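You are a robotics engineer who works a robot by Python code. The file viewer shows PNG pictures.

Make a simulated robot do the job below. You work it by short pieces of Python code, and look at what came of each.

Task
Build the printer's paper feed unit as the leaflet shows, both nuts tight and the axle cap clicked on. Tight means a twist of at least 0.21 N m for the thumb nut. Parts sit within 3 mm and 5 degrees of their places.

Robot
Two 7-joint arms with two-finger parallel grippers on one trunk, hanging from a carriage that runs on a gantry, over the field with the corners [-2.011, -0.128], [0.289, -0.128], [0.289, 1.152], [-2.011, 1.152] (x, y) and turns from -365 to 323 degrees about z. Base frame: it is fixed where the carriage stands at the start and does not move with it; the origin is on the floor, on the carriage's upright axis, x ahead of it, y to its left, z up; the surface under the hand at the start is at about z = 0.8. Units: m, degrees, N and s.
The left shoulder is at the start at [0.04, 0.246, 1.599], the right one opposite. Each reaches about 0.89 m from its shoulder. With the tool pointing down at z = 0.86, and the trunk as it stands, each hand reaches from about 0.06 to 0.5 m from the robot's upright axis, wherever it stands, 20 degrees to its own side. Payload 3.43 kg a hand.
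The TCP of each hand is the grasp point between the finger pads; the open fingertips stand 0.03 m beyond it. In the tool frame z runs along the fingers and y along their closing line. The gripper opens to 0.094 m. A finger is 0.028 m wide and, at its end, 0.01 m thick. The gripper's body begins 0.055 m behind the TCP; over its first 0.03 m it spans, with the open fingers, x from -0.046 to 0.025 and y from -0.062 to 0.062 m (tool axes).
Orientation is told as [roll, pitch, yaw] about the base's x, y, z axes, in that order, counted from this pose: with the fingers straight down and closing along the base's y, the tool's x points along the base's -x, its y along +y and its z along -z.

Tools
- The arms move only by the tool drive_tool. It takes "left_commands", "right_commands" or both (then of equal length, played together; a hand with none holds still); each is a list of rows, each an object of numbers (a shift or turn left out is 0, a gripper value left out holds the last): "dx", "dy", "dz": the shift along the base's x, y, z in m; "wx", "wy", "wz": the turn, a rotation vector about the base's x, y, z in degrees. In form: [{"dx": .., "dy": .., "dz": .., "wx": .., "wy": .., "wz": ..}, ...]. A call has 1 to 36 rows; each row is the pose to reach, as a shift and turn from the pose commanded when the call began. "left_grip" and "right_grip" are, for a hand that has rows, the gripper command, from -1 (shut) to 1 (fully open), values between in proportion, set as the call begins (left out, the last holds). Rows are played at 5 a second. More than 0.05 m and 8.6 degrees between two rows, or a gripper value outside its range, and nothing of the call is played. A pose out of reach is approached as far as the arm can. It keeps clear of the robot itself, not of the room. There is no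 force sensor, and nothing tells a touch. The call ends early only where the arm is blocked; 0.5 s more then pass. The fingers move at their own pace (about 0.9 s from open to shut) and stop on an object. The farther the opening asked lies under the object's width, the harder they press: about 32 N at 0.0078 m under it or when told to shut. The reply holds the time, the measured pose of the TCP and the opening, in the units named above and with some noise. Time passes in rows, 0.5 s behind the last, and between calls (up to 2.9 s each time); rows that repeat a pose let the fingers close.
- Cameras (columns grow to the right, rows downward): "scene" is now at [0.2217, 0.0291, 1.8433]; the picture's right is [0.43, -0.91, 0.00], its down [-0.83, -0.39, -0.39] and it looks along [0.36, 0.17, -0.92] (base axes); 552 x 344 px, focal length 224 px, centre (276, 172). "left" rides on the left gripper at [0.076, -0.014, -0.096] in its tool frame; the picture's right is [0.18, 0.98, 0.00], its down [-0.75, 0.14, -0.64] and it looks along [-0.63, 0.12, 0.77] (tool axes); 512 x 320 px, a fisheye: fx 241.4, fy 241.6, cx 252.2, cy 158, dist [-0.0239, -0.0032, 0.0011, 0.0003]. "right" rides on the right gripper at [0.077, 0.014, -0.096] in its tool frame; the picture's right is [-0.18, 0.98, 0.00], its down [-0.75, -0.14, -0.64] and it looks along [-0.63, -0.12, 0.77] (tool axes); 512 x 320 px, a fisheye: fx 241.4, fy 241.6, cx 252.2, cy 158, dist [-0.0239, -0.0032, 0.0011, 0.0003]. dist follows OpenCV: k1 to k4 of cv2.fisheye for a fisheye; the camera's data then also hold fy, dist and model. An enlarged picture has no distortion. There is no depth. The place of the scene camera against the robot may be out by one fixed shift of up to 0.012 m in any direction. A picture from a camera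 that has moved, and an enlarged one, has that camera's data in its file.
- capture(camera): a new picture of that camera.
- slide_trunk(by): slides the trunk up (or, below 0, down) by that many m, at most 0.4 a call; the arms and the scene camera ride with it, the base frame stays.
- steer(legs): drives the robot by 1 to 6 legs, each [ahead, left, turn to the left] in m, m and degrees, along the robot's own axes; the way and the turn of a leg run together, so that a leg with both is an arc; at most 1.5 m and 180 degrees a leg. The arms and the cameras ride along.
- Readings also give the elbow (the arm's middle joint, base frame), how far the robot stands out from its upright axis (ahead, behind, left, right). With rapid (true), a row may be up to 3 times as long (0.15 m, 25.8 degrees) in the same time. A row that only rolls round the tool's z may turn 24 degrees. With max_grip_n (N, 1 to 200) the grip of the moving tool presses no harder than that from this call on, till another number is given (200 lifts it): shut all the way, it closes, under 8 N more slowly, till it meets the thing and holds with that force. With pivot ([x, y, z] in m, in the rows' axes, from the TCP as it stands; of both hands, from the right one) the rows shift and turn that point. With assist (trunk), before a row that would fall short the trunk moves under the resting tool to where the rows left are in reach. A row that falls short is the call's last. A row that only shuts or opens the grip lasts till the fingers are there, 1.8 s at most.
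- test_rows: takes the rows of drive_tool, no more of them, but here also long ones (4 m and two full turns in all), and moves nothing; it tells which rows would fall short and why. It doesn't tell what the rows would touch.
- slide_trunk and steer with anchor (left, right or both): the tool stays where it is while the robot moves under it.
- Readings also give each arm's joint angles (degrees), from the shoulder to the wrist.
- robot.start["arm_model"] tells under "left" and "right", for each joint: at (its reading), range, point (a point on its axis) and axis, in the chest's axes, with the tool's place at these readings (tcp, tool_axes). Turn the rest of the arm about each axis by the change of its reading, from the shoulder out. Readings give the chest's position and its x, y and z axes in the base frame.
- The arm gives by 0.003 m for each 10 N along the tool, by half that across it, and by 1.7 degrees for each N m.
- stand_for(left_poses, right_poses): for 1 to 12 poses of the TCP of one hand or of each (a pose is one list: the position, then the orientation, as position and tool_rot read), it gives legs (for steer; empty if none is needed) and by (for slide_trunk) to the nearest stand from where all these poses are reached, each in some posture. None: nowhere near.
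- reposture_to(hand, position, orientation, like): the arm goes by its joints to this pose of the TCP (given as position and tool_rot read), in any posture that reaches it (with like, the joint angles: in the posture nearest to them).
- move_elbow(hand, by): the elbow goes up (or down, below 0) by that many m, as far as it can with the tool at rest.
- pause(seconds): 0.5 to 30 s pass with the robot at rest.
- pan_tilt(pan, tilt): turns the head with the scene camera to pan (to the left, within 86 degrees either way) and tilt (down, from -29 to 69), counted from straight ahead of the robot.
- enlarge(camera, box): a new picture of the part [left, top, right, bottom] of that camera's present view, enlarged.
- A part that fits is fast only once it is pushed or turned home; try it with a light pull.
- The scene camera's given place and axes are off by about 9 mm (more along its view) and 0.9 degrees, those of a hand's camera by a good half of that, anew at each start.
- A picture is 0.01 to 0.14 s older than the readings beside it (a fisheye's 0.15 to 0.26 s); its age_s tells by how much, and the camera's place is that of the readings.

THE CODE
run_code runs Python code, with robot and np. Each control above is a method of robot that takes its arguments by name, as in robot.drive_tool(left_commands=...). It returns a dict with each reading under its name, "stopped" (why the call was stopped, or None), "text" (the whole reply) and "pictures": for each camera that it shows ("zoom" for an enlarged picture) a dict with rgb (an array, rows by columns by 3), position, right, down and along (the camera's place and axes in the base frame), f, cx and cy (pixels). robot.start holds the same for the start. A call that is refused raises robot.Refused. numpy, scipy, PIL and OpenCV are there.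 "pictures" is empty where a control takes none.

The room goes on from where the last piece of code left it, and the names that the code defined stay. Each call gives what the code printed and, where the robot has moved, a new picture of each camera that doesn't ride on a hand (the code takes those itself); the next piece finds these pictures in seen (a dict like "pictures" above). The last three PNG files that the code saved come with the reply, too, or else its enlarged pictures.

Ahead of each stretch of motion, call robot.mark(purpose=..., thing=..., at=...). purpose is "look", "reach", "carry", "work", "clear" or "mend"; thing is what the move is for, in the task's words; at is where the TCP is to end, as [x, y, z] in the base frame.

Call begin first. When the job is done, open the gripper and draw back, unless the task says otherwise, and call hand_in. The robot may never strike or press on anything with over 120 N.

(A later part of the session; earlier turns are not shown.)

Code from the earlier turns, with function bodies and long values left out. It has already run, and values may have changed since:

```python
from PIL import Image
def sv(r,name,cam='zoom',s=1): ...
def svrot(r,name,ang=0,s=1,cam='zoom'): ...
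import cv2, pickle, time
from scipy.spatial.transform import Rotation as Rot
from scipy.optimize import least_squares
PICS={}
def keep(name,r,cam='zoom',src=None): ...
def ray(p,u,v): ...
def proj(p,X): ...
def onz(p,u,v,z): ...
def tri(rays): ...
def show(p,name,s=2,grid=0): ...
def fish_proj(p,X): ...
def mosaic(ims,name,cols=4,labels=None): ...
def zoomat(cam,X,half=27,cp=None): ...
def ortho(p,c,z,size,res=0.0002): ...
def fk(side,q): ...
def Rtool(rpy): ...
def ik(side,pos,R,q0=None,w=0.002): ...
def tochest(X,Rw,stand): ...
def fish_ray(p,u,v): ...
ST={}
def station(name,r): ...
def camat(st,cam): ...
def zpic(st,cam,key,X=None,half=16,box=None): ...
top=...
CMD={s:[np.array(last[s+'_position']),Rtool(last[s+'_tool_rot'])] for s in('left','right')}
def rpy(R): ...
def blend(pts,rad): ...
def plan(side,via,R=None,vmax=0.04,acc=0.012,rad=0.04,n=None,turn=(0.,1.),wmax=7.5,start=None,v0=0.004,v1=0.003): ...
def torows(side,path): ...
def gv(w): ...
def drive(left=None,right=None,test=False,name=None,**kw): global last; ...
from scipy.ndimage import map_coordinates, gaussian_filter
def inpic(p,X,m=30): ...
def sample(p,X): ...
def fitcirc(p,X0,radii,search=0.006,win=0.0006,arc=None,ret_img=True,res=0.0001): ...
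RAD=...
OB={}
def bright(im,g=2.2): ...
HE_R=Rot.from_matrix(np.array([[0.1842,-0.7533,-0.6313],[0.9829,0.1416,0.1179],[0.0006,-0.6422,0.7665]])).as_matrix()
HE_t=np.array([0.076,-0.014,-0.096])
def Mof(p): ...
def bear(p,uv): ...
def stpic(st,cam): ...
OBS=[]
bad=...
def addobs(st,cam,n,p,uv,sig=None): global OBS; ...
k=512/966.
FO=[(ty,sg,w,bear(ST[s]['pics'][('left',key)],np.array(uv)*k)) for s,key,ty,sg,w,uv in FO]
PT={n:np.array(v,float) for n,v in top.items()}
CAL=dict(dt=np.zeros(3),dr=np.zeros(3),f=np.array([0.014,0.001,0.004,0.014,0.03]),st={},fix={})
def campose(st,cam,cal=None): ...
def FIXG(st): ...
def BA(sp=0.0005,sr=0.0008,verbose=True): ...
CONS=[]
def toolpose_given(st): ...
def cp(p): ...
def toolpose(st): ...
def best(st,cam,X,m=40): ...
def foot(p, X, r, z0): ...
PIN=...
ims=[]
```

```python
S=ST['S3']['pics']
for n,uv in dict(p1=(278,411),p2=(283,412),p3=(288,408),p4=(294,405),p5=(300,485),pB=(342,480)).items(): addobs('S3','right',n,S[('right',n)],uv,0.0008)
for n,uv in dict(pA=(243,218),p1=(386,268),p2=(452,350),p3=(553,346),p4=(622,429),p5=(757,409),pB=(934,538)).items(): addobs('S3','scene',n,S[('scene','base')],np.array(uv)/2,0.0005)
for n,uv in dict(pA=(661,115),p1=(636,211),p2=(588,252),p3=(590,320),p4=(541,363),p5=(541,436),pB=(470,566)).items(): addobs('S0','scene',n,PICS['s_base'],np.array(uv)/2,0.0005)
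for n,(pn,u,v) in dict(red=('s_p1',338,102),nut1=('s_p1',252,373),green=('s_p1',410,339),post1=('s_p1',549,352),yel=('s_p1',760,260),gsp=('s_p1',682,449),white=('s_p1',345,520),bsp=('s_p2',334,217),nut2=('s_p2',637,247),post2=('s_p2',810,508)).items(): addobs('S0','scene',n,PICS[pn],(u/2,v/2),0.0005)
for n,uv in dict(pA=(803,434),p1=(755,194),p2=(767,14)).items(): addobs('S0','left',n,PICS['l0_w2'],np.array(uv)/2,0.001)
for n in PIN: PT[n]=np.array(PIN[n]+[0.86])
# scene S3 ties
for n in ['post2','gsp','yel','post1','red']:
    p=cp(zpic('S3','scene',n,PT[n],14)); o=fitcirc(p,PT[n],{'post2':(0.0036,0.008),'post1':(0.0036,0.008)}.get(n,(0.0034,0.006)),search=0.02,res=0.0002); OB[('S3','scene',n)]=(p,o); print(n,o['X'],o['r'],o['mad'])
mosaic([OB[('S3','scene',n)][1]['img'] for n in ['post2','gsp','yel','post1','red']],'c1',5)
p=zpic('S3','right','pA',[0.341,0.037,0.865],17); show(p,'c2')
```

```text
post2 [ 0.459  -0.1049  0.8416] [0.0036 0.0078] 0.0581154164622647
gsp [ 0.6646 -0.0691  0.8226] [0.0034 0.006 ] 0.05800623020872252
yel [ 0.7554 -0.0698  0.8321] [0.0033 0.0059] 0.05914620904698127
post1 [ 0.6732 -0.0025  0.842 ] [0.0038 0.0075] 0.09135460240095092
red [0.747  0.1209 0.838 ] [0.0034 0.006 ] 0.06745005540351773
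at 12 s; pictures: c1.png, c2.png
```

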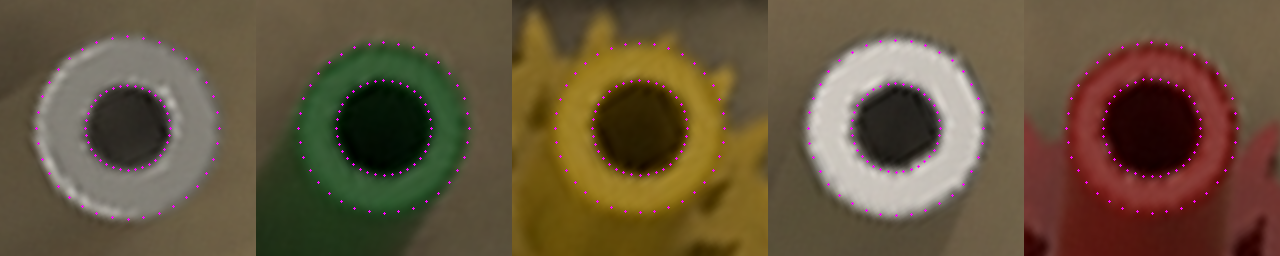

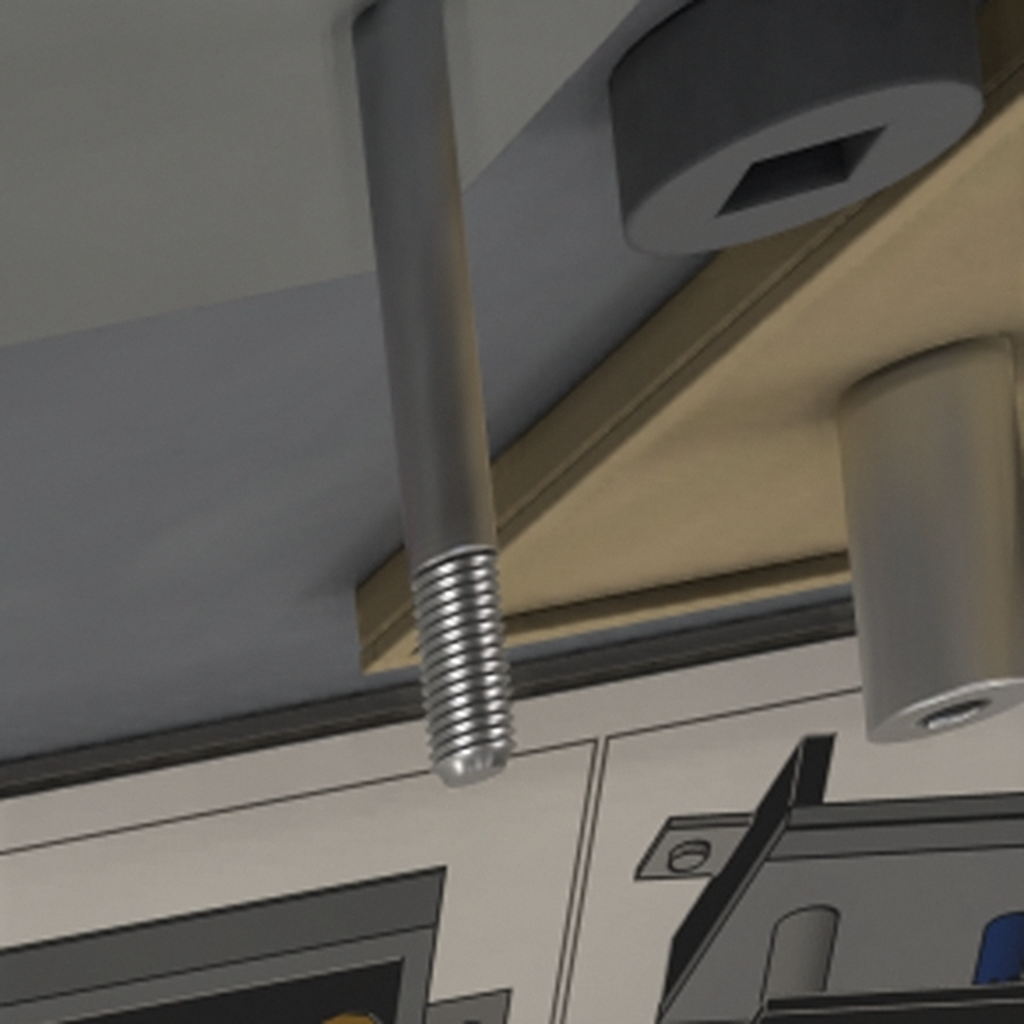

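```python
for n in ['post2','gsp','yel','post1','red']: p,o=OB[('S3','scene',n)]; addobs('S3','scene',n,p,o['uv'],0.0004)
addobs('S3','right','pA',S[('right','pA')],(473/2,773/2),0.0006); addobs('S3','right','post2',S[('right','pA')],(955/2,713/2),0.0006)
BA()
ims=[zpic('S3','right',n,PT[n],10)['rgb'] for n in ['bsp','white','nut2','post1']]
for im,n in zip(ims,['bsp','white','nut2','post1']): print(n,proj(cp(S[('right',n)]),PT[n]),S[('right',n)]['f'])
mosaic(ims,'c1',2)
```

```text
dt mm [ 0.38 -3.74  7.06] [0.37 0.23 0.28] dr deg [ 0.16  -0.125  0.19 ] [0.079 0.097 0.062] f [0.0139 0.0007 0.0042 0.014  0.0301] cost 20.4 273
  S0 [-0.43  0.49  0.13] [-0.009  0.016  0.06 ]
  S1 [ 0.26 -0.21 -0.35] [-0.015 -0.001  0.038]
  S2 [-0.24  0.21 -0.34] [ 0.038 -0.003 -0.129]
  S3 [ 0.42 -0.49  0.58] [-0.016 -0.001  0.018]
  ('right', 'S3') [-2.7   5.51  0.23] [ 0.168 -0.262 -0.179]
  ('scene', 'S0') [ 3.32 -2.83 -3.54] [ 0.458  0.054 -0.334]
  ('scene', 'S3') [-1.66 -5.02 -4.18] [-0.138 -0.587 -0.356]
  bsp [0.4949 0.0984 0.832 ] [0.44 0.34 0.91]
  gsp [ 0.6699 -0.0784  0.8225] [0.86 0.54 1.07]
  nut1 [0.6283 0.0986 0.8179] [2.83 0.51 5.42]
  nut2 [ 0.5386 -0.0173  0.8174] [0.56 0.43 1.  ]
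  p1 [0.2981 0.0315 0.8654] [0.53 0.64 1.33]
  p2 [0.2734 0.0439 0.8653] [0.58 0.64 1.39]
  p3 [0.2487 0.0316 0.8654] [0.64 0.72 1.48]
  p4 [0.2241 0.0437 0.8651] [0.7  0.73 1.57]
  p5 [0.1993 0.0313 0.9093] [0.79 0.85 1.59]
  pA [0.3383 0.0378 0.8805] [0.48 0.62 1.27]
  pB [0.1424 0.0374 0.8801] [0.96 0.86 1.9 ]
  post1 [ 0.679 -0.012  0.842] [0.78 0.47 0.96]
  post2 [ 0.4635 -0.1122  0.8416] [0.47 0.58 1.05]
  red [0.7514 0.1113 0.842 ] [3.24 0.64 5.75]
  white [0.5758 0.0377 0.841 ] [0.57 0.38 0.87]
  yel [ 0.7614 -0.0799  0.832 ] [1.22 0.71 1.33]
[]
finger res [0.4 0.8 0.2 0.2 0.2 1.2 0.6 0.3 1.  1. ]
bsp [253.2549 462.2503] 390.7
white [210.7077 279.914 ] 1235.1
nut2 [232.7347 281.3827] 1827.1
post1 [358.1917 469.2861] 342.0
at 12 s; pictures: c1.png
```

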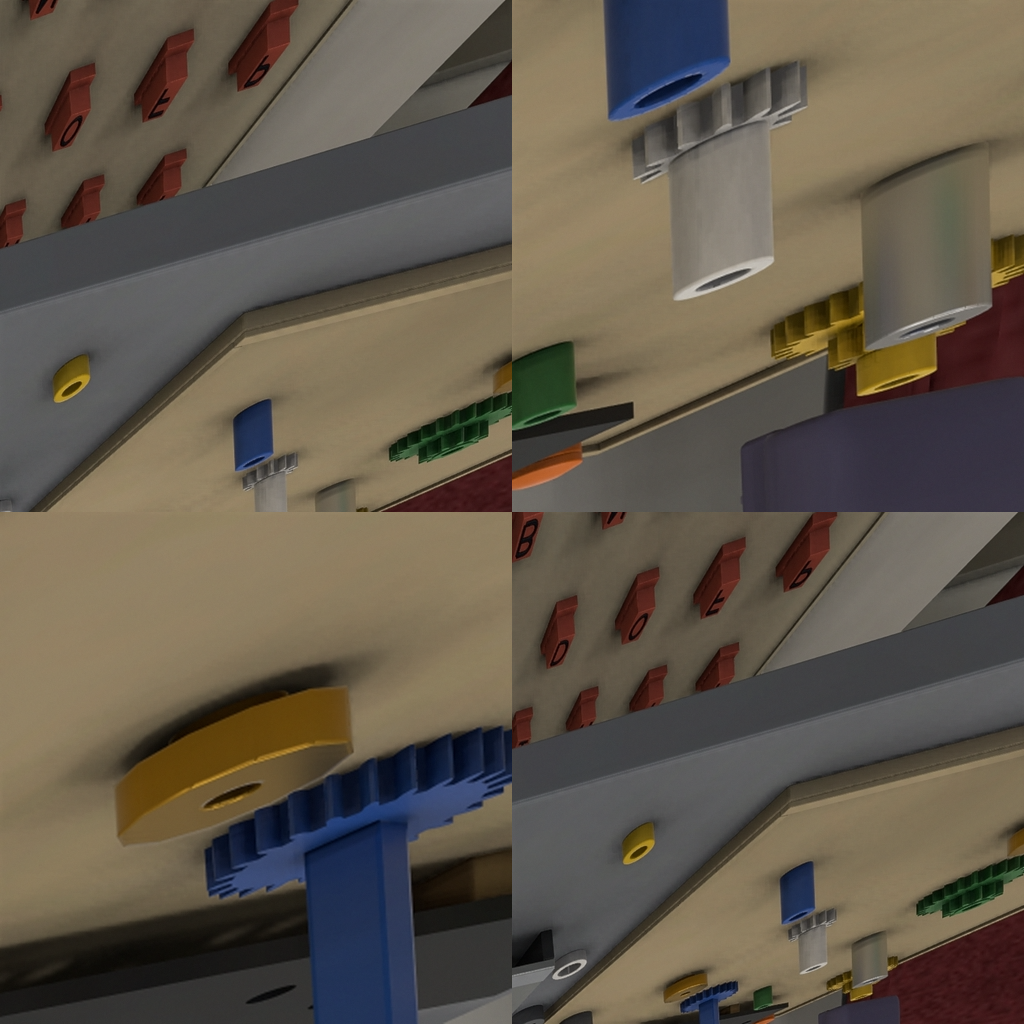

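```python
pw=S[('right','white')]
addobs('S3','right','white',pw,(212,278),0.0005);addobs('S3','right','bsp',pw,(158,89),0.0005);addobs('S3','right','post1',pw,(416,327),0.0005);addobs('S3','right','nut2',S[('right','nut2')],(234,284),0.0005)
BA(verbose=False); print(PT['bsp'],PT['p5'],toolpose('S3')[0],rpy(toolpose('S3')[1]))
OFF=toolpose('S3')[0]-CMD['left'][0]; print('OFF',OFF)
def W(X): return np.array(X,float)-OFF
def hold(n=1): return [(CMD['left'][0].copy(),CMD['left'][1].copy())]*n
tg=[PT['bsp'][0],PT['bsp'][1],0.847]
robot.mark(purpose='reach',thing='blue spacer',at=[float(x) for x in tg])
drive(plan('left',[W(tg)],vmax=0.02,acc=0.006),name='S4')
def views(st,X,hl=32,hr=25,name='c1',side=True):
    a=zpic(st,'left','v',X,hl)['rgb']; ims=[a]
    if side: ims.append(zpic(st,'right','v',X,hr)['rgb'][::-1,::-1])
    Image.fromarray(np.hstack(ims)).resize((768*len(ims),768),Image.LANCZOS).save(name+'.png')
views('S4',PT['bsp']-[0,0,0.01],hr=15)
p=cp(ST['S4']['pics'][('left','v')]); o=fitcirc(p,PT['bsp'],(0.0034,0.006),search=0.002); t,R=toolpose('S4'); print(o['X'],o['r'],o['mad'],'in tool',R.T@(o['X']-t))
```

```text
[0.4949 0.0984 0.8319] [0.1993 0.0313 0.9092] [0.4954 0.0983 0.9302] [-0.1167 -0.0266 -0.0493]
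OFF [-0.0006 -0.0012  0.0002]
[S4] t=13.7 stop=None L=[0.4948 0.0993 0.8457] rot=[-0.1, 0.0, -0.1] w=0.0337 err_mm=[-0.7 -0.3 -1.1] err_deg=[-0.1  0.  -0.1] q=[-22.9, 4.9, -14.4, 111.8, 37.7, -88.0, 67.5]
    ["left joints allow a turn about the tool's z of: [330.0, -140.0]"]
[0.4965 0.0979 0.8319] [0.0033 0.0058] 0.15063386411405552 in tool [-0.0017 -0.0015  0.0131]
at 14 s; pictures: scene, c1.png
```

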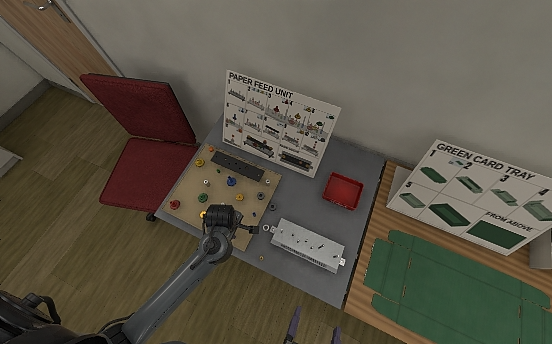

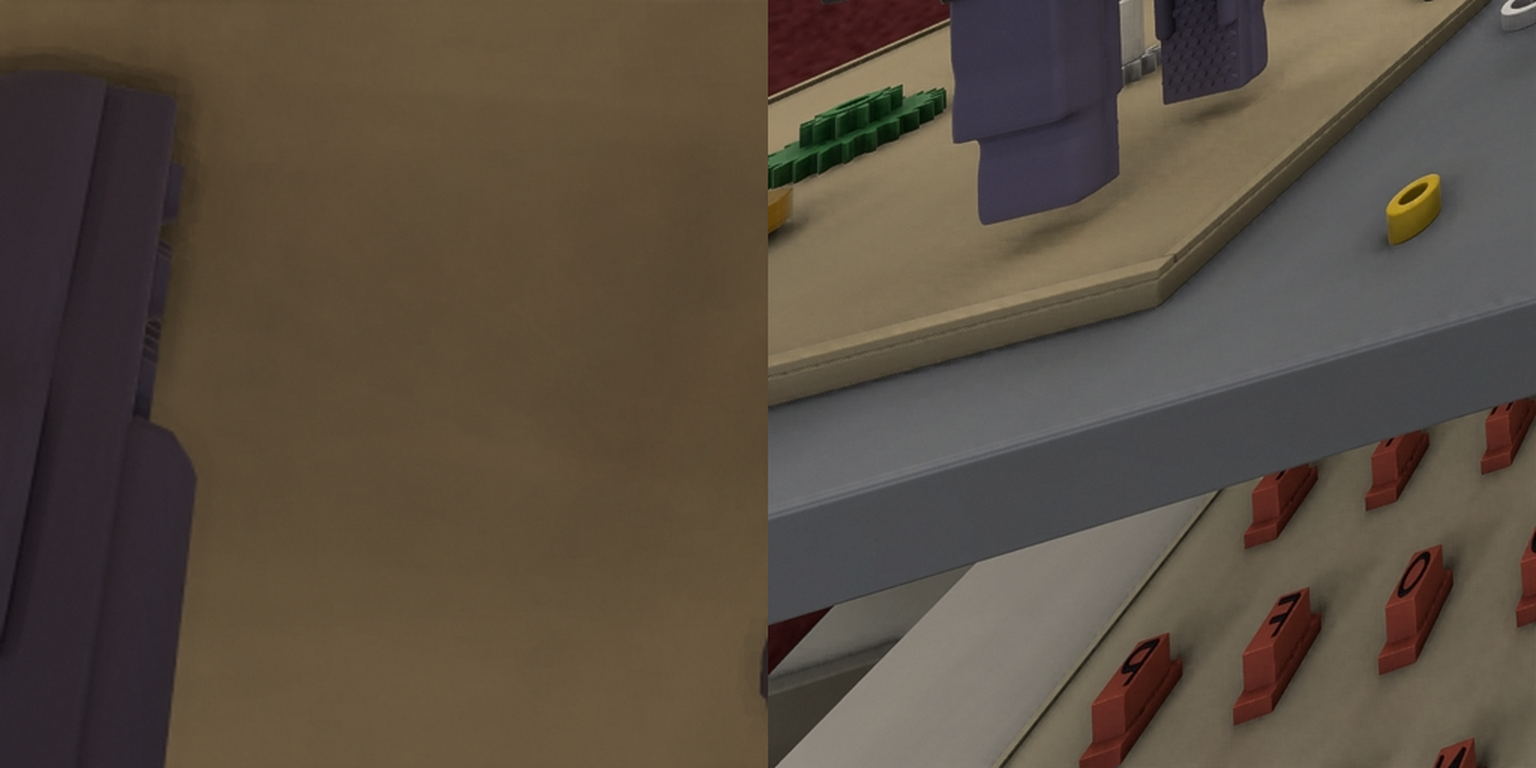

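```python
Image.fromarray(np.hstack([camat('S4','left')['rgb'],camat('S4','right')['rgb']])).resize((1536,480),Image.LANCZOS).save('c1.png')
show(zpic('S4','scene','all',[0.5,0.02,0.8],62),'c2')
p=zpic('S4','left','wide',box=[130,20,390,230]); show(p,'c3')
```

```text
at 14 s; pictures: c1.png, c2.png, c3.png
```

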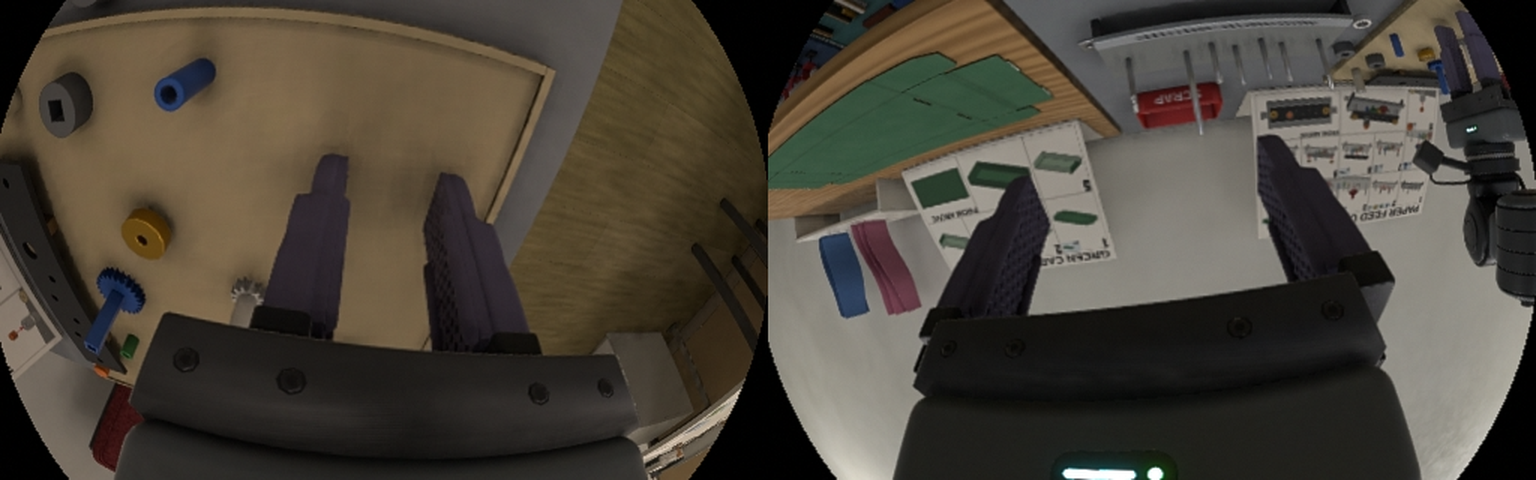

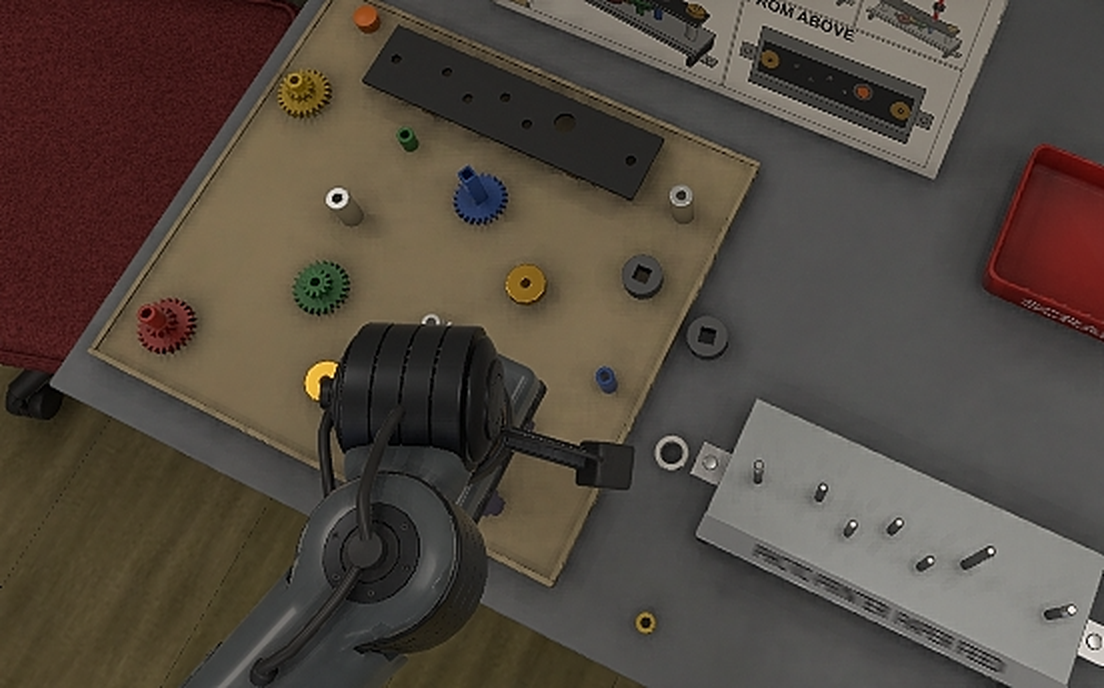

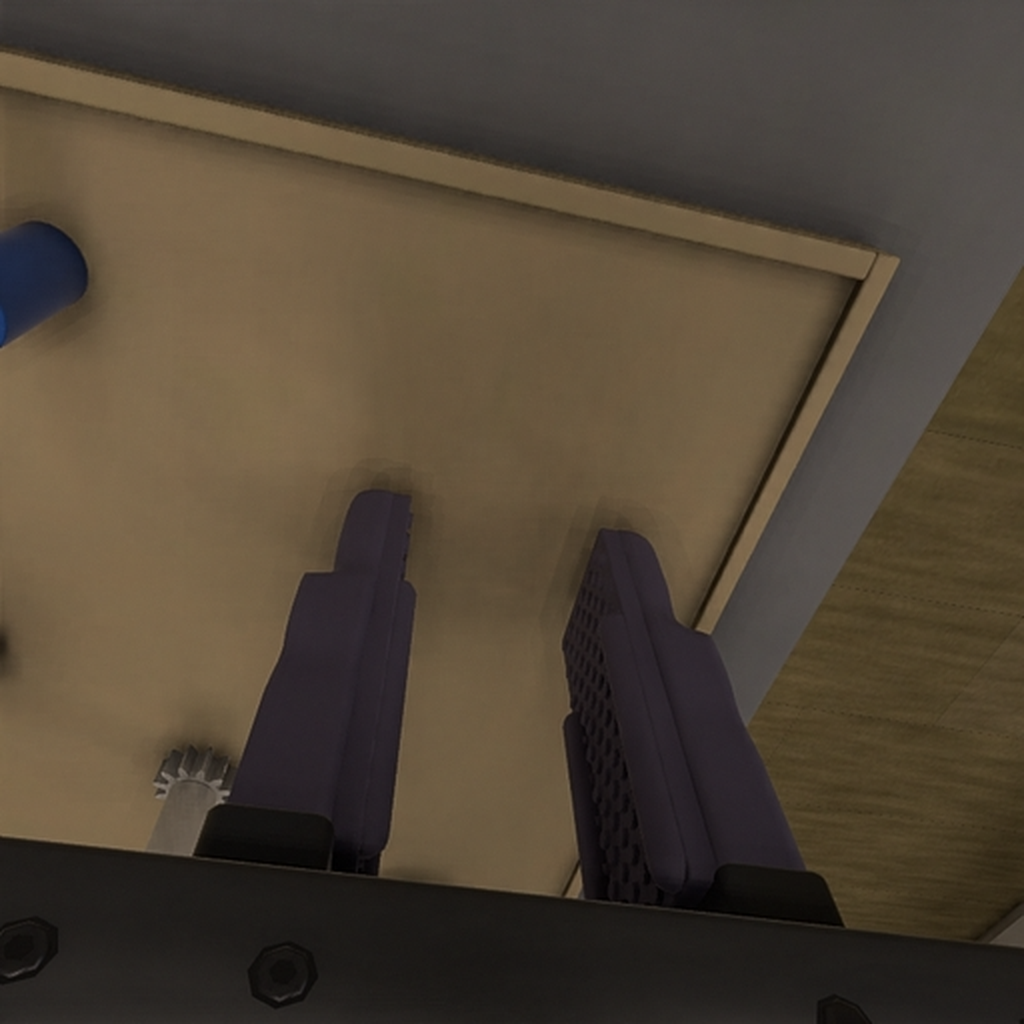

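```python
pc=camat('S4','left'); o_,d_=fish_ray(pc,169/1.5,94/1.5); g=o_+d_*(0.839-o_[2])/d_[2]; g[2]=0.832; print(g)
p=cp(zpic('S4','left','bsp2',g+[0,0,0.003],22)); o=fitcirc(p,g,(0.0034,0.006),search=0.012); print(o['X'],o['r'],o['mad']); addobs('S4','left','bsp2',p,o['uv']); PT['bsp2']=o['X']; ims=[o['img']]
p=cp(zpic('S4','scene','bsp2',o['X'],14)); o=fitcirc(p,o['X'],(0.0034,0.006),search=0.004); print(o['X'],o['r'],o['mad']); addobs('S4','scene','bsp2',p,o['uv'],0.0004); ims.append(o['img'])
for n,rad in(('nut2',(0.0034,)),('gsp',(0.0034,0.006)),('post2',(0.0034,0.008))):
    p=cp(zpic('S4','left',n,PT[n],14))
    if not inpic(p,PT[n]): print(n,'out');continue
    o=fitcirc(p,PT[n],rad,search=0.003); print(n,(o['X']-PT[n])*1000,o['r'],o['mad']); ims.append(o['img']); OB[('S4','left',n)]=(p,o)
for n in ['gsp','yel','post1','red','post2','nut2']:
    p=cp(zpic('S4','scene',n,PT[n],14)); o=fitcirc(p,PT[n],{'post2':(0.0036,0.008),'post1':(0.0036,0.008),'nut2':(0.0034,)}.get(n,(0.0034,0.006)),search=0.003); print('scene',n,((o['X']-PT[n])*1000).round(2))
mosaic(ims,'c1',5)
```

```text
[0.4563 0.0247 0.832 ]
[0.4565 0.0196 0.832 ] [0.0034 0.006 ] 0.01832265725830228
[0.4565 0.0203 0.832 ] [0.0035 0.0061] 0.05782424532140723
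nut2 [ 0.6324 -0.9717  0.    ] [0.0034] 0.0031921292453868317
gsp [ 2.3019 -1.8602  0.    ] [0.0034 0.0061] 0.028508148305023396
post2 out
scene gsp [ 0.25 -0.16  0.  ]
scene yel [ 0.06 -0.11  0.  ]
scene post1 [0.06 0.17 0.  ]
scene red [ 0.1  -0.05  0.  ]
scene post2 [ 0.09 -0.05  0.  ]
scene nut2 [-0.08  0.07  0.  ]
at 14 s; pictures: c1.png
```

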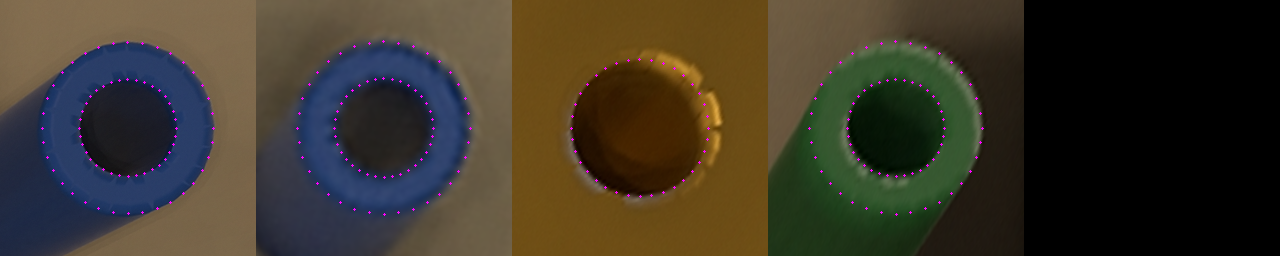

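```python
for n in ['nut2','gsp']: p,o=OB[('S4','left',n)]; addobs('S4','left',n,p,o['uv'])
BA(verbose=False); print(PT['bsp2'],PT['bsp'][2],toolpose('S4')[0],CAL['st']['S4'])
OFF=0.5*(OFF+toolpose('S4')[0]-CMD['left'][0]); print('OFF',OFF)
tg=np.array([PT['bsp2'][0],PT['bsp2'][1],0.847])
robot.mark(purpose='mend',thing='blue spacer',at=[float(x) for x in tg])
c=CMD['left'][0]
drive(plan('left',[[c[0],c[1],0.888],W([tg[0],tg[1],0.888]),W(tg)],vmax=0.02,acc=0.006,rad=0.02),name='S5')
views('S5',PT['bsp2']-[0,0,0.01],hr=20)
p=cp(ST['S5']['pics'][('left','v')]); o=fitcirc(p,PT['bsp2'],(0.0034,0.006),search=0.002); t,R=toolpose('S5'); print(o['X'],o['r'],o['mad'],'in tool',R.T@(o['X']-t))
```

```text
[0.4563 0.0203 0.8327] 0.8325951007831002 [0.4949 0.0996 0.8447] [ 0.0002  0.0001 -0.0004  0.0002  0.0003  0.    ]
OFF [-0.0006 -0.0006 -0.0009]
[S5] t=16.2 stop=None L=[0.4563 0.0202 0.8466] rot=[-0.1, 0.0, -0.1] w=0.0337 err_mm=[-0.6 -0.7 -1.3] err_deg=[-0.1  0.  -0.1] q=[-8.5, 3.9, -19.7, 100.4, 36.5, -91.3, 73.6]
    ["left joints allow a turn about the tool's z of: [340.0, -130.0]"]
[0.4563 0.0202 0.8327] [0.0033 0.0059] 0.023016962326255892 in tool [-0.0003  0.      0.0139]
at 16 s; pictures: scene, c1.png
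```

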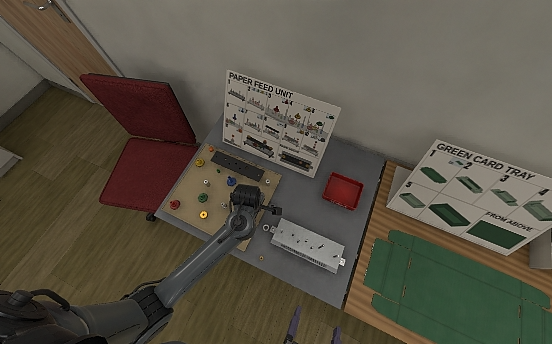

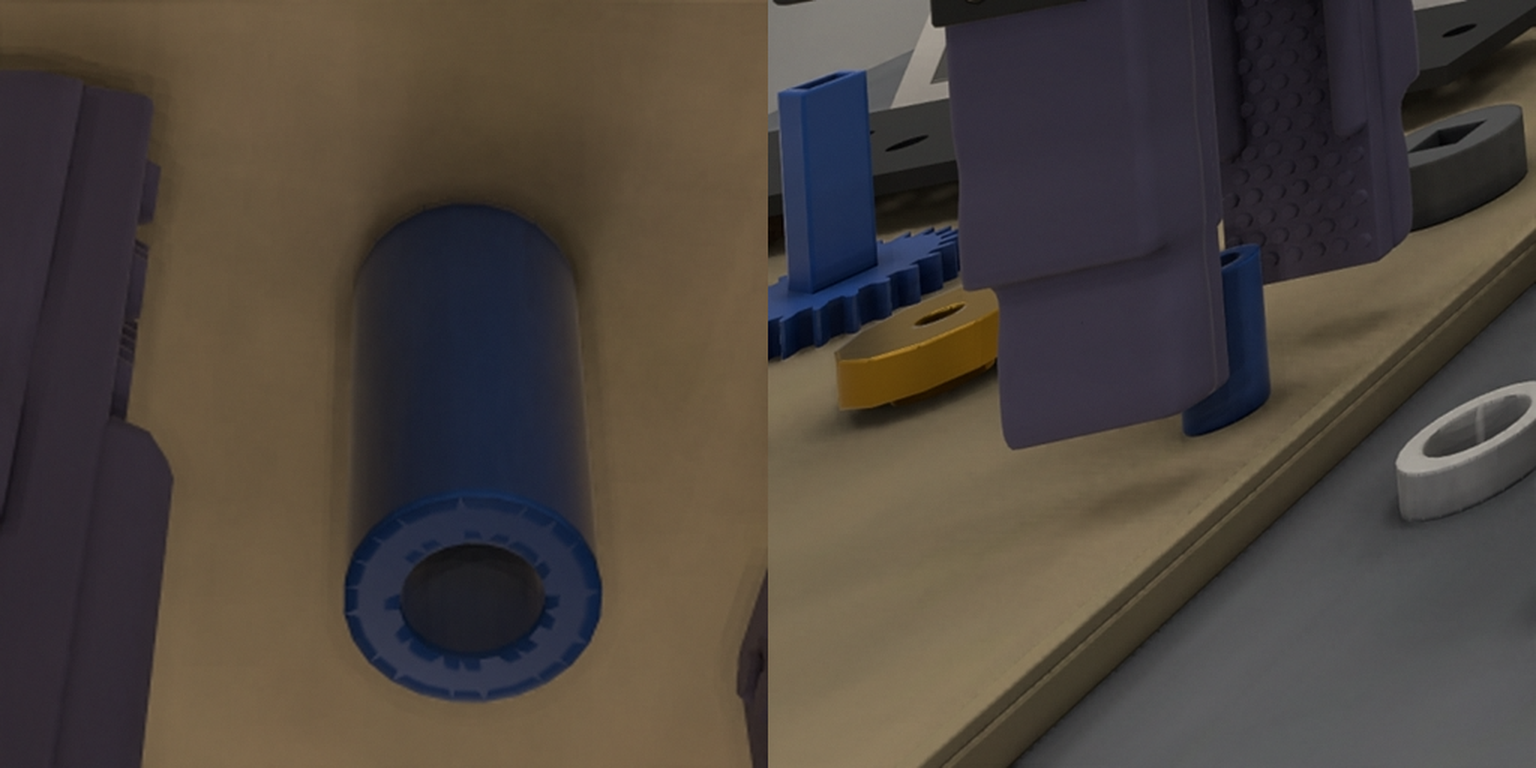

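```python
addobs('S5','left','bsp2',p,o['uv']); print(o['r']*2000)
robot.mark(purpose='reach',thing='blue spacer',at=[float(x) for x in tg])
drive(hold(1),name='S6',left_grip=-1,max_grip_n=15)
views('S6',PT['bsp2']-[0,0,0.01],hr=20)
p=cp(ST['S6']['pics'][('left','v')]); o=fitcirc(p,PT['bsp2'],(0.0034,0.006),search=0.002); t,R=toolpose('S6'); print(o['X'],o['r']*2000,o['mad'],'in tool',R.T@(o['X']-t), 'bearing', bear(p,o['uv']),OBS[-1][3])
```

```text
[ 6.6944 11.8865]
[S6] t=18.2 stop=None L=[0.4562 0.0204 0.8469] rot=[-0.2, 0.0, -0.1] w=0.0113 err_mm=[-0.7 -0.5 -1. ] err_deg=[-0.2  0.  -0.1] q=[-8.6, 4.0, -19.8, 100.5, 36.5, -91.2, 73.7]
    ["left joints allow a turn about the tool's z of: [340.0, -130.0]"]
[0.4576 0.0205 0.8327] [ 6.8824 12.1221] 0.03277884717417538 in tool [-0.0018  0.0001  0.0142] bearing [ 0.029  -0.0388  0.9988] [ 0.0305 -0.046   0.9985]
at 18 s; pictures: scene, c1.png
```

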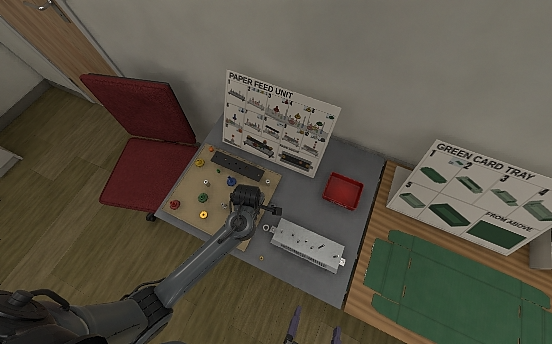

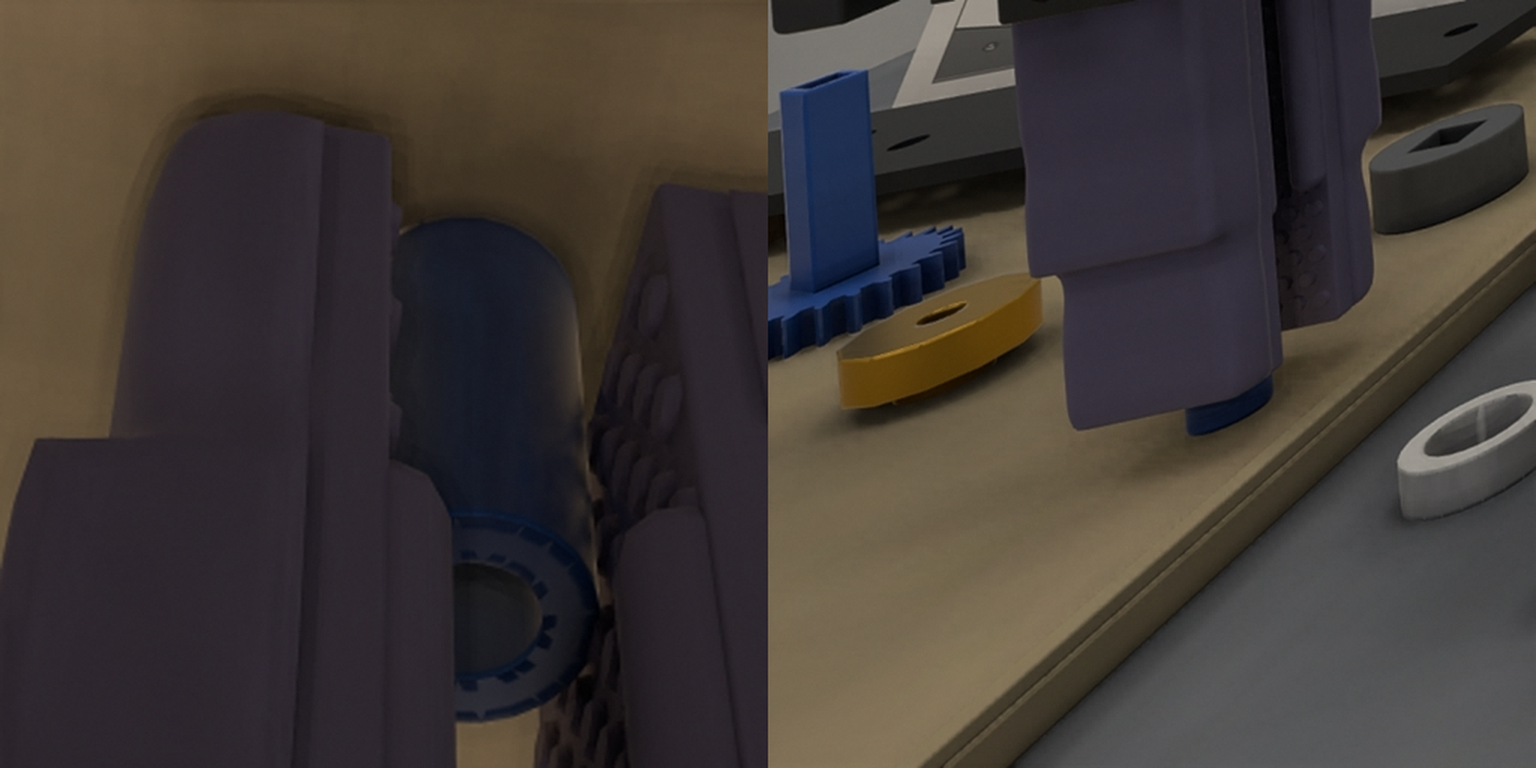

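```python
a=camat('S5','left')['rgb'];b=camat('S6','left')['rgb']; c_=robot.capture(camera='left'); c=c_['pictures']['left']['rgb']
print(camat('S5','left')['age_s'],camat('S6','left')['age_s'],c_['pictures']['left']['age_s'],c_['text'],c_['taken'])
def shift(a,b,u,v,h=24):
    A=cv2.cvtColor(a,cv2.COLOR_RGB2GRAY).astype(np.float32);B=cv2.cvtColor(b,cv2.COLOR_RGB2GRAY).astype(np.float32)
    w=np.array([[1,0,u-h],[0,1,v-h]],np.float32)
    try: cc,w=cv2.findTransformECC(A[v-h:v+h,u-h:u+h],B,w,cv2.MOTION_TRANSLATION,(3,100,1e-6),None,3)
    except Exception as e: return None
    return (w[:,2]-[u-h,v-h]).round(2),round(cc,3)
Image.fromarray(np.hstack([a,b])).save('c1.png')
for n in ['nut2','rol1','white','post2']:
    u,v=fish_proj(camat('S6','left'),PT[n]+[0,0.003,0.005]).round().astype(int)
    if 24<u<488 and 24<v<296: print(n,u,v,shift(a,b,u,v),shift(b,c,u,v))
p2=cp(zpic('S6','left','v2',PT['bsp2']-[0,0,0.01],32)); o2=fitcirc(p2,PT['bsp2'],(0.0034,0.006),search=0.002); print(bear(p2,o2['uv']))
```

```text
0.157 0.181 0.181 taken 
nut2 192 207 (array([-5.73, 15.94]), 0.653) (array([-0., -0.]), 1.0)
rol1 138 126 (array([-1.  ,  1.52]), 0.997) (array([-0.06,  0.01]), 0.999)
white 250 260 (array([-18.06,  -0.42]), 0.882) (array([ 0.01, -0.02]), 0.99)
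post2 51 135 (array([-0.78,  1.38]), 0.984) (array([ 0.01, -0.02]), 0.999)
[ 0.029  -0.0388  0.9988]
at 18 s; pictures: c1.png
```

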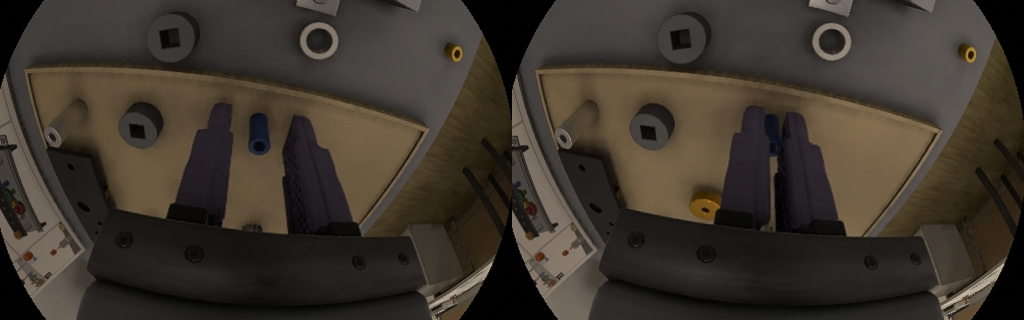

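```python
for cam in('right','scene'):
    for key,X,h in(('p3',PIN['p3']+[0.845],17),):
        if cam=='scene': key,X,h='base',[0.24,0.03,0.83],28
        A=ST['S3']['pics'][(cam,key)]; 
        B=zpic('S6',cam,key,X,h)
        print(cam,A['f'],B['f'],A['cx']-B['cx'],A['cy']-B['cy'],A['position'],B['position'])
        print(shift(A['rgb'],B['rgb'],int(288),int(380 if cam=='right' else 175),60))
```

```text
right 1910.0 1910.0 -1.599999999999966 10.600000000000136 [0.1775 0.3625 0.9735] [0.1775 0.362  0.9731]
(array([ 4.54, -6.61]), 0.985)
scene 1372.4 1372.4 0.0 0.0 [0.3011 0.1595 1.645 ] [0.3011 0.1594 1.6449]
(array([-0.09,  0.01]), 0.996)
at 18 s; pictures: 176_zoom.png, 178_zoom.png
```

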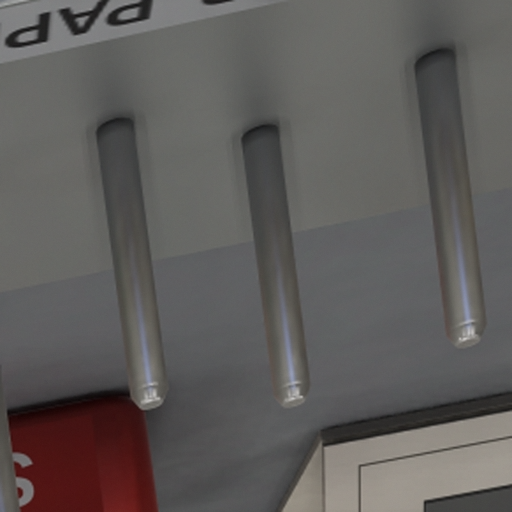

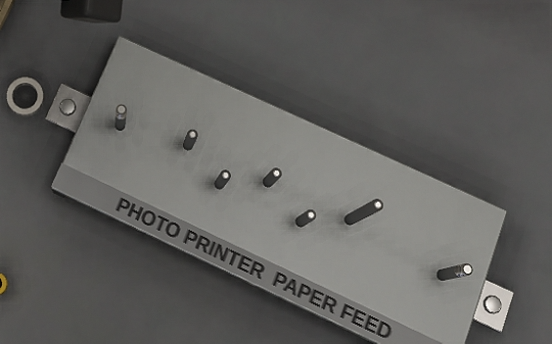

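```python
def plan(side,via,R=None,vmax=0.04,acc=0.012,rad=0.04,turn=(0.,0.85),wmax=7.5,start=None,v0=0.004,soft=True):
    p0,Ra=CMD[side] if start is None else start
    R=Ra if R is None else R
    P=blend([p0]+list(via),rad); s=np.r_[0,np.cumsum(np.linalg.norm(np.diff(P,axis=0),axis=1))]; L=max(s[-1],1e-6)
    rv=Rot.from_matrix(R@Ra.T).as_rotvec(); ang=np.degrees(np.linalg.norm(rv))
    g=L*(1-np.linspace(1,0,1500)**2); v=np.minimum(vmax,np.minimum(np.sqrt(v0**2+2*acc*g),np.sqrt(0.003**2+2*acc*(L-g))))
    if soft: v=np.minimum(v,0.00015+1.4*(L-g))
    t=np.r_[0,np.cumsum(np.diff(g)/(0.5*(v[1:]+v[:-1])))]
    N=max(1,int(np.ceil(t[-1])))
    while True:
        ss=np.interp(np.arange(1,N+1)/N*t[-1],t,g)
        u=np.clip((np.arange(1,N+1)/N-turn[0])/(turn[1]-turn[0]),0,1); u=0.4*u+0.6*(3*u*u-2*u**3)
        if np.max(np.diff(np.r_[0,u]))*ang<=wmax: break
        N+=1
    return [(np.array([np.interp(x,s,P[:,k]) for k in range(3)]),Rot.from_rotvec(rv*w).as_matrix()@Ra) for x,w in zip(ss,u)]
LOOSE={'S1':([1,1,1],[1,1,3]),'S2':([2,4,1],[1,1,6]),'S3':([1,1,2],[1,1,1]),'S4':([1,1,6],[1,1,1]),'S5':([1,1,6],[1,1,1])}
import inspect
RG={}
def FIXG2(st,cam):
    if st in('S0','S1','S2'): return st
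    if cam=='scene': return 'S3'
    return RG.get(st,'S3' if st=='S3' else 'S6')
def campose(st,cam,cal=None):
    cal=cal or CAL
    if cam=='left':
        t,R=TG(st); d=cal['st'].get(st,np.zeros(6)); R=Rot.from_rotvec(d[3:]).as_matrix()@R; t=t+d[:3]
        return t+R@(HE_t+cal['dt']),R@Rot.from_rotvec(cal['dr']).as_matrix()@HE_R
    g=FIXG2(st,cam); d=cal['fix'].get((cam,g),np.zeros(6)); p=stpic('S3' if g not in('S0','S1','S2') else g,cam)
    return p['position']+d[:3],Rot.from_rotvec(d[3:]).as_matrix()@Mof(p)
_TG={}
def TG(st):
    if st not in _TG: _TG[st]=toolpose_given(st)
    return _TG[st]
def BA(sp=0.0005,sr=0.0008,verbose=True,only=None):
    names=sorted({o[2] for o in OBS}); names=[n for n in names if sum(o[2]==n for o in OBS)>1]
    ob=[o for o in OBS if o[2] in names]
    sts=sorted({o[0] for o in ob if o[1]=='left'}); fx=sorted({(o[1],FIXG2(o[0],o[1])) for o in ob if o[1]!='left'})
    x0=np.r_[CAL['dt'],CAL['dr'],CAL['f'],np.ravel([CAL['st'].get(s,np.zeros(6)) for s in sts]),np.ravel([CAL['fix'].get(s,CAL['fix'].get((s[0],'S3'),np.zeros(6))) for s in fx]),np.ravel([PT[n] for n in names])]
    def un(x):
        c=dict(dt=x[:3],dr=x[3:6],f=x[6:11]); i=11
        c['st']={s:x[i+6*j:i+6*j+6] for j,s in enumerate(sts)}; i+=6*len(sts)
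        c['fix']={s:x[i+6*j:i+6*j+6] for j,s in enumerate(fx)}; i+=6*len(fx)
        return c,x[i:].reshape(-1,3)
    keys=sorted({(o[0],o[1]) for o in ob}); ki=np.array([keys.index((o[0],o[1])) for o in ob]); ni=np.array([names.index(o[2]) for o in ob])
    B=np.array([o[3] for o in ob]); SG=np.array([o[4] for o in ob])
    def f(x):
        c,P=un(x); cp_=[campose(s,cm,c) for s,cm in keys]; C=np.array([a for a,b in cp_])[ki]; M=np.array([b for a,b in cp_])[ki]
        d=np.einsum('nji,nj->ni',M,P[ni]-C); d/=np.linalg.norm(d,axis=1)[:,None]
        e=(d-B)/SG[:,None]; nr=np.linalg.norm(e,axis=1)[:,None]; e=e/np.sqrt(np.sqrt(1+(nr/2.5)**2))
        res=[e.ravel(),c['dt']/0.005,c['dr']/0.009]
        Rc=Rot.from_rotvec(c['dr']).as_matrix()@HE_R; a,y0,y1,xn,zn=c['f']
        for ty,sg,w,b in FO:
            X={'near':[a,sg*(w/2+y0),0.03],'far':[-a,sg*(w/2+y0),0.03],'notch':[a,sg*(w/2+y1),zn]}[ty]
            d=Rc.T@(np.array(X)-HE_t-c['dt']); res.append((d/np.linalg.norm(d)-b)/{'near':0.001,'far':0.003,'notch':0.0005}[ty])
        res.append([(xn-0.014)/0.01,(zn-0.03)/0.0005,(a-0.014)/0.0005])
        for s in sts:
            l=LOOSE.get(s,(1,1)); res+= [c['st'][s][:3]/sp/np.array(l[0]),c['st'][s][3:]/sr/np.array(l[1])]
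        for s in fx:
            if s[0]=='right' and s[1]!='S3': d=c['fix'][s]-c['fix'][('right','S3')]; res+=[d[:3]/0.0007,d[3:]/0.002]
            else: res+= [c['fix'][s][:3]/0.009,c['fix'][s][3:]/0.015]
        D=dict(zip(names,P))
        for g in CONS: res.append(g(D))
        return np.concatenate(res)
    s=least_squares(f,x0,x_scale=1e-3,max_nfev=15); c,P=un(s.x)
    CAL.update(dt=c['dt'],dr=c['dr'],f=c['f']); CAL['st'].update(c['st']); CAL['fix'].update(c['fix']); PT.update({n:P[i].copy() for i,n in enumerate(names)})
    cov=np.linalg.inv(s.jac.T@s.jac); sd=np.sqrt(np.diag(cov))
    e=np.linalg.norm(s.fun[:3*len(ob)].reshape(-1,3),axis=1)
    print('BA dt mm',(c['dt']*1000).round(2),(sd[:3]*1000).round(2),'dr deg',np.degrees(c['dr']).round(3),'cost',round(s.cost,1),len(s.fun),[(o[:3],float(round(x,1))) for o,x in zip(ob,e) if x>2.5])
    if verbose:
        for k in sts: print(' ',k,(c['st'][k][:3]*1000).round(2),np.degrees(c['st'][k][3:]).round(3))
        for k in fx: print(' ',k,(c['fix'][k][:3]*1000).round(2),np.degrees(c['fix'][k][3:]).round(3))
        for i,n in enumerate(names): print(' ',n,P[i],(sd[-P.size:].reshape(-1,3)[i]*1000).round(2))
CONS=[lambda D:np.array([D[a][2]-D[b][2] for a,b in(('p1','p2'),('p2','p3'),('p3','p4'),('pA','pB'),('post1','post2'),('bsp','bsp2'),('nut1','nut2'))])/0.0001]
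RAD.update(bsp=(0.0034,0.006),bsp2=(0.0034,0.006),gsp=(0.0034,0.006),ysp=(0.0034,0.006),white=(0.0034,0.006),yel=(0.0034,0.006),red=(0.0034,0.006),post1=(0.0034,0.008),post2=(0.0034,0.008),nut1=(0.0034,),nut2=(0.0034,),green=(0.0034,),ring=(0.008,0.012))
PT['ysp']=np.array([0.364,0.143,0.811]);PT['ring']=np.array([0.395,0.042,0.808])
def meas(st,cam,n,half=None,search=0.002,add=True,rad=None,X=None,pic=None):
    X=PT[n] if X is None else X
    p=cp(zpic(st,cam,n,X,half or {'left':18,'scene':14,'right':14}[cam])) if pic is None else pic
    if not inpic(p,X): print(st,cam,n,'out of view'); return None
    o=fitcirc(p,X,rad or RAD[n],search=search); OB[(st,cam,n)]=(p,o)
    print(st,cam,n,o['X'],'d_mm',((o['X']-X)*1000)[:2].round(2),(o['r']*2000).round(2),round(o['mad'],3))
    if add: addobs(st,cam,n,p,o['uv'],0.0004 if cam=='scene' else None)
    cv2.putText(o['img'],f'{st} {cam} {n}',(3,14),cv2.FONT_HERSHEY_SIMPLEX,0.45,(255,255,255),1); IM.append(o['img'])
    return o
IM=[]
addobs('S6','left','bsp2',p2,o2['uv'])
for n in ['post2','nut2']: meas('S6','left',n,search=0.004)
meas('S6','left','ysp',search=0.006); meas('S6','left','ring',24,search=0.006)
for n in ['ysp','ring','white','nut1','green']: meas('S6','scene',n,search=0.006)
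addobs('S0','scene','ysp',PICS['s_p2'],(97/2,471/2),0.0005);addobs('S0','scene','ring',PICS['s_p2'],(362/2,508/2),0.0005)
addobs('S0','left','ysp',PICS['l0_w3'],(953/2,241/2),0.0008);addobs('S0','left','ring',PICS['l0_w3'],(494/2,316/2),0.0008)
for n in ['rol1','rol2']: zpic('S6','left',n,PT[n],26)
mosaic(IM,'c1',5); BA()
```

```text
S6 left post2 [ 0.4647 -0.1129  0.8424] d_mm [ 1.48 -1.01] [ 7.25 16.12] 0.021
S6 left nut2 [ 0.5405 -0.0172  0.8185] d_mm [2.41 0.02] [6.82] 0.02
S6 left ysp [0.3686 0.1415 0.811 ] d_mm [ 4.65 -1.51] [ 6.59 11.7 ] 0.001
S6 left ring [0.3992 0.043  0.808 ] d_mm [4.18 0.99] [15.23 22.35] 0.072
S6 scene ysp [0.367  0.1448 0.811 ] d_mm [2.99 1.84] [ 6.73 11.82] 0.028
S6 scene ring [0.3979 0.0435 0.808 ] d_mm [2.87 1.46] [15.12 21.91] 0.023
S6 scene white [0.5754 0.038  0.8417] d_mm [-0.05  0.33] [ 6.76 11.82] 0.031
S6 scene nut1 [0.6276 0.0988 0.8188] d_mm [-0.    0.42] [7.53] 0.131
S6 scene green [0.6694 0.0431 0.822 ] d_mm [0.39 0.07] [6.78] 0.033
BA dt mm [ 0.07 -3.45  6.9 ] [0.27 0.21 0.27] dr deg [ 0.277 -0.005  0.215] cost 19.9 370 []
  S0 [0.1  0.3  0.04] [-0.007 -0.01   0.026]
  S1 [ 0.1  -0.28 -0.09] [-0.014 -0.002  0.041]
  S2 [ 0.27  0.85 -0.29] [ 0.025 -0.009 -0.22 ]
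  S3 [ 0.38 -0.39  1.73] [-0.028 -0.004 -0.005]
  S4 [-0.03  0.21  0.69] [ 0.007  0.01  -0.018]
  S5 [0.   0.11 0.79] [ 0. -0.  0.]
  S6 [-0.63  0.01 -0.09] [-0.004  0.026  0.009]
  ('right', 'S3') [-1.21  3.78  1.62] [ 0.137 -0.194 -0.187]
  ('scene', 'S0') [ 4.72 -3.52 -6.54] [ 0.532  0.079 -0.412]
  ('scene', 'S3') [-0.9  -4.99 -6.66] [-0.167 -0.585 -0.427]
  bsp [0.4946 0.0983 0.8337] [0.34 0.25 0.63]
  bsp2 [0.4562 0.0203 0.8337] [0.33 0.23 0.62]
  green [0.6687 0.0429 0.8228] [2.18 0.63 4.71]
  gsp [ 0.6681 -0.0777  0.8249] [0.62 0.4  0.76]
  nut1 [0.6272 0.0983 0.8198] [0.51 0.34 0.67]
  nut2 [ 0.5377 -0.0169  0.8198] [0.39 0.27 0.66]
  p1 [0.2987 0.0319 0.8675] [0.42 0.44 0.71]
  p2 [0.2741 0.0443 0.8675] [0.44 0.45 0.71]
  p3 [0.2495 0.032  0.8675] [0.49 0.52 0.71]
  p4 [0.2251 0.0442 0.8675] [0.51 0.54 0.71]
  p5 [0.2004 0.0319 0.9112] [0.55 0.63 0.75]
  pA [0.3386 0.0381 0.8824] [0.39 0.43 0.7 ]
  pB [0.1439 0.038  0.8824] [0.64 0.63 0.71]
  post1 [ 0.6775 -0.0117  0.8438] [0.59 0.36 0.67]
  post2 [ 0.463  -0.1113  0.8437] [0.38 0.37 0.66]
  red [0.7493 0.1106 0.8445] [3.   0.54 5.32]
  ring [0.3987 0.0432 0.8072] [0.32 0.27 0.8 ]
  white [0.575  0.0378 0.8428] [0.43 0.27 0.64]
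  yel [ 0.7597 -0.0797  0.8335] [1.   0.6  1.09]
  ysp [0.3678 0.1448 0.8079] [0.34 0.36 0.68]
at 18 s; pictures: c1.png
```

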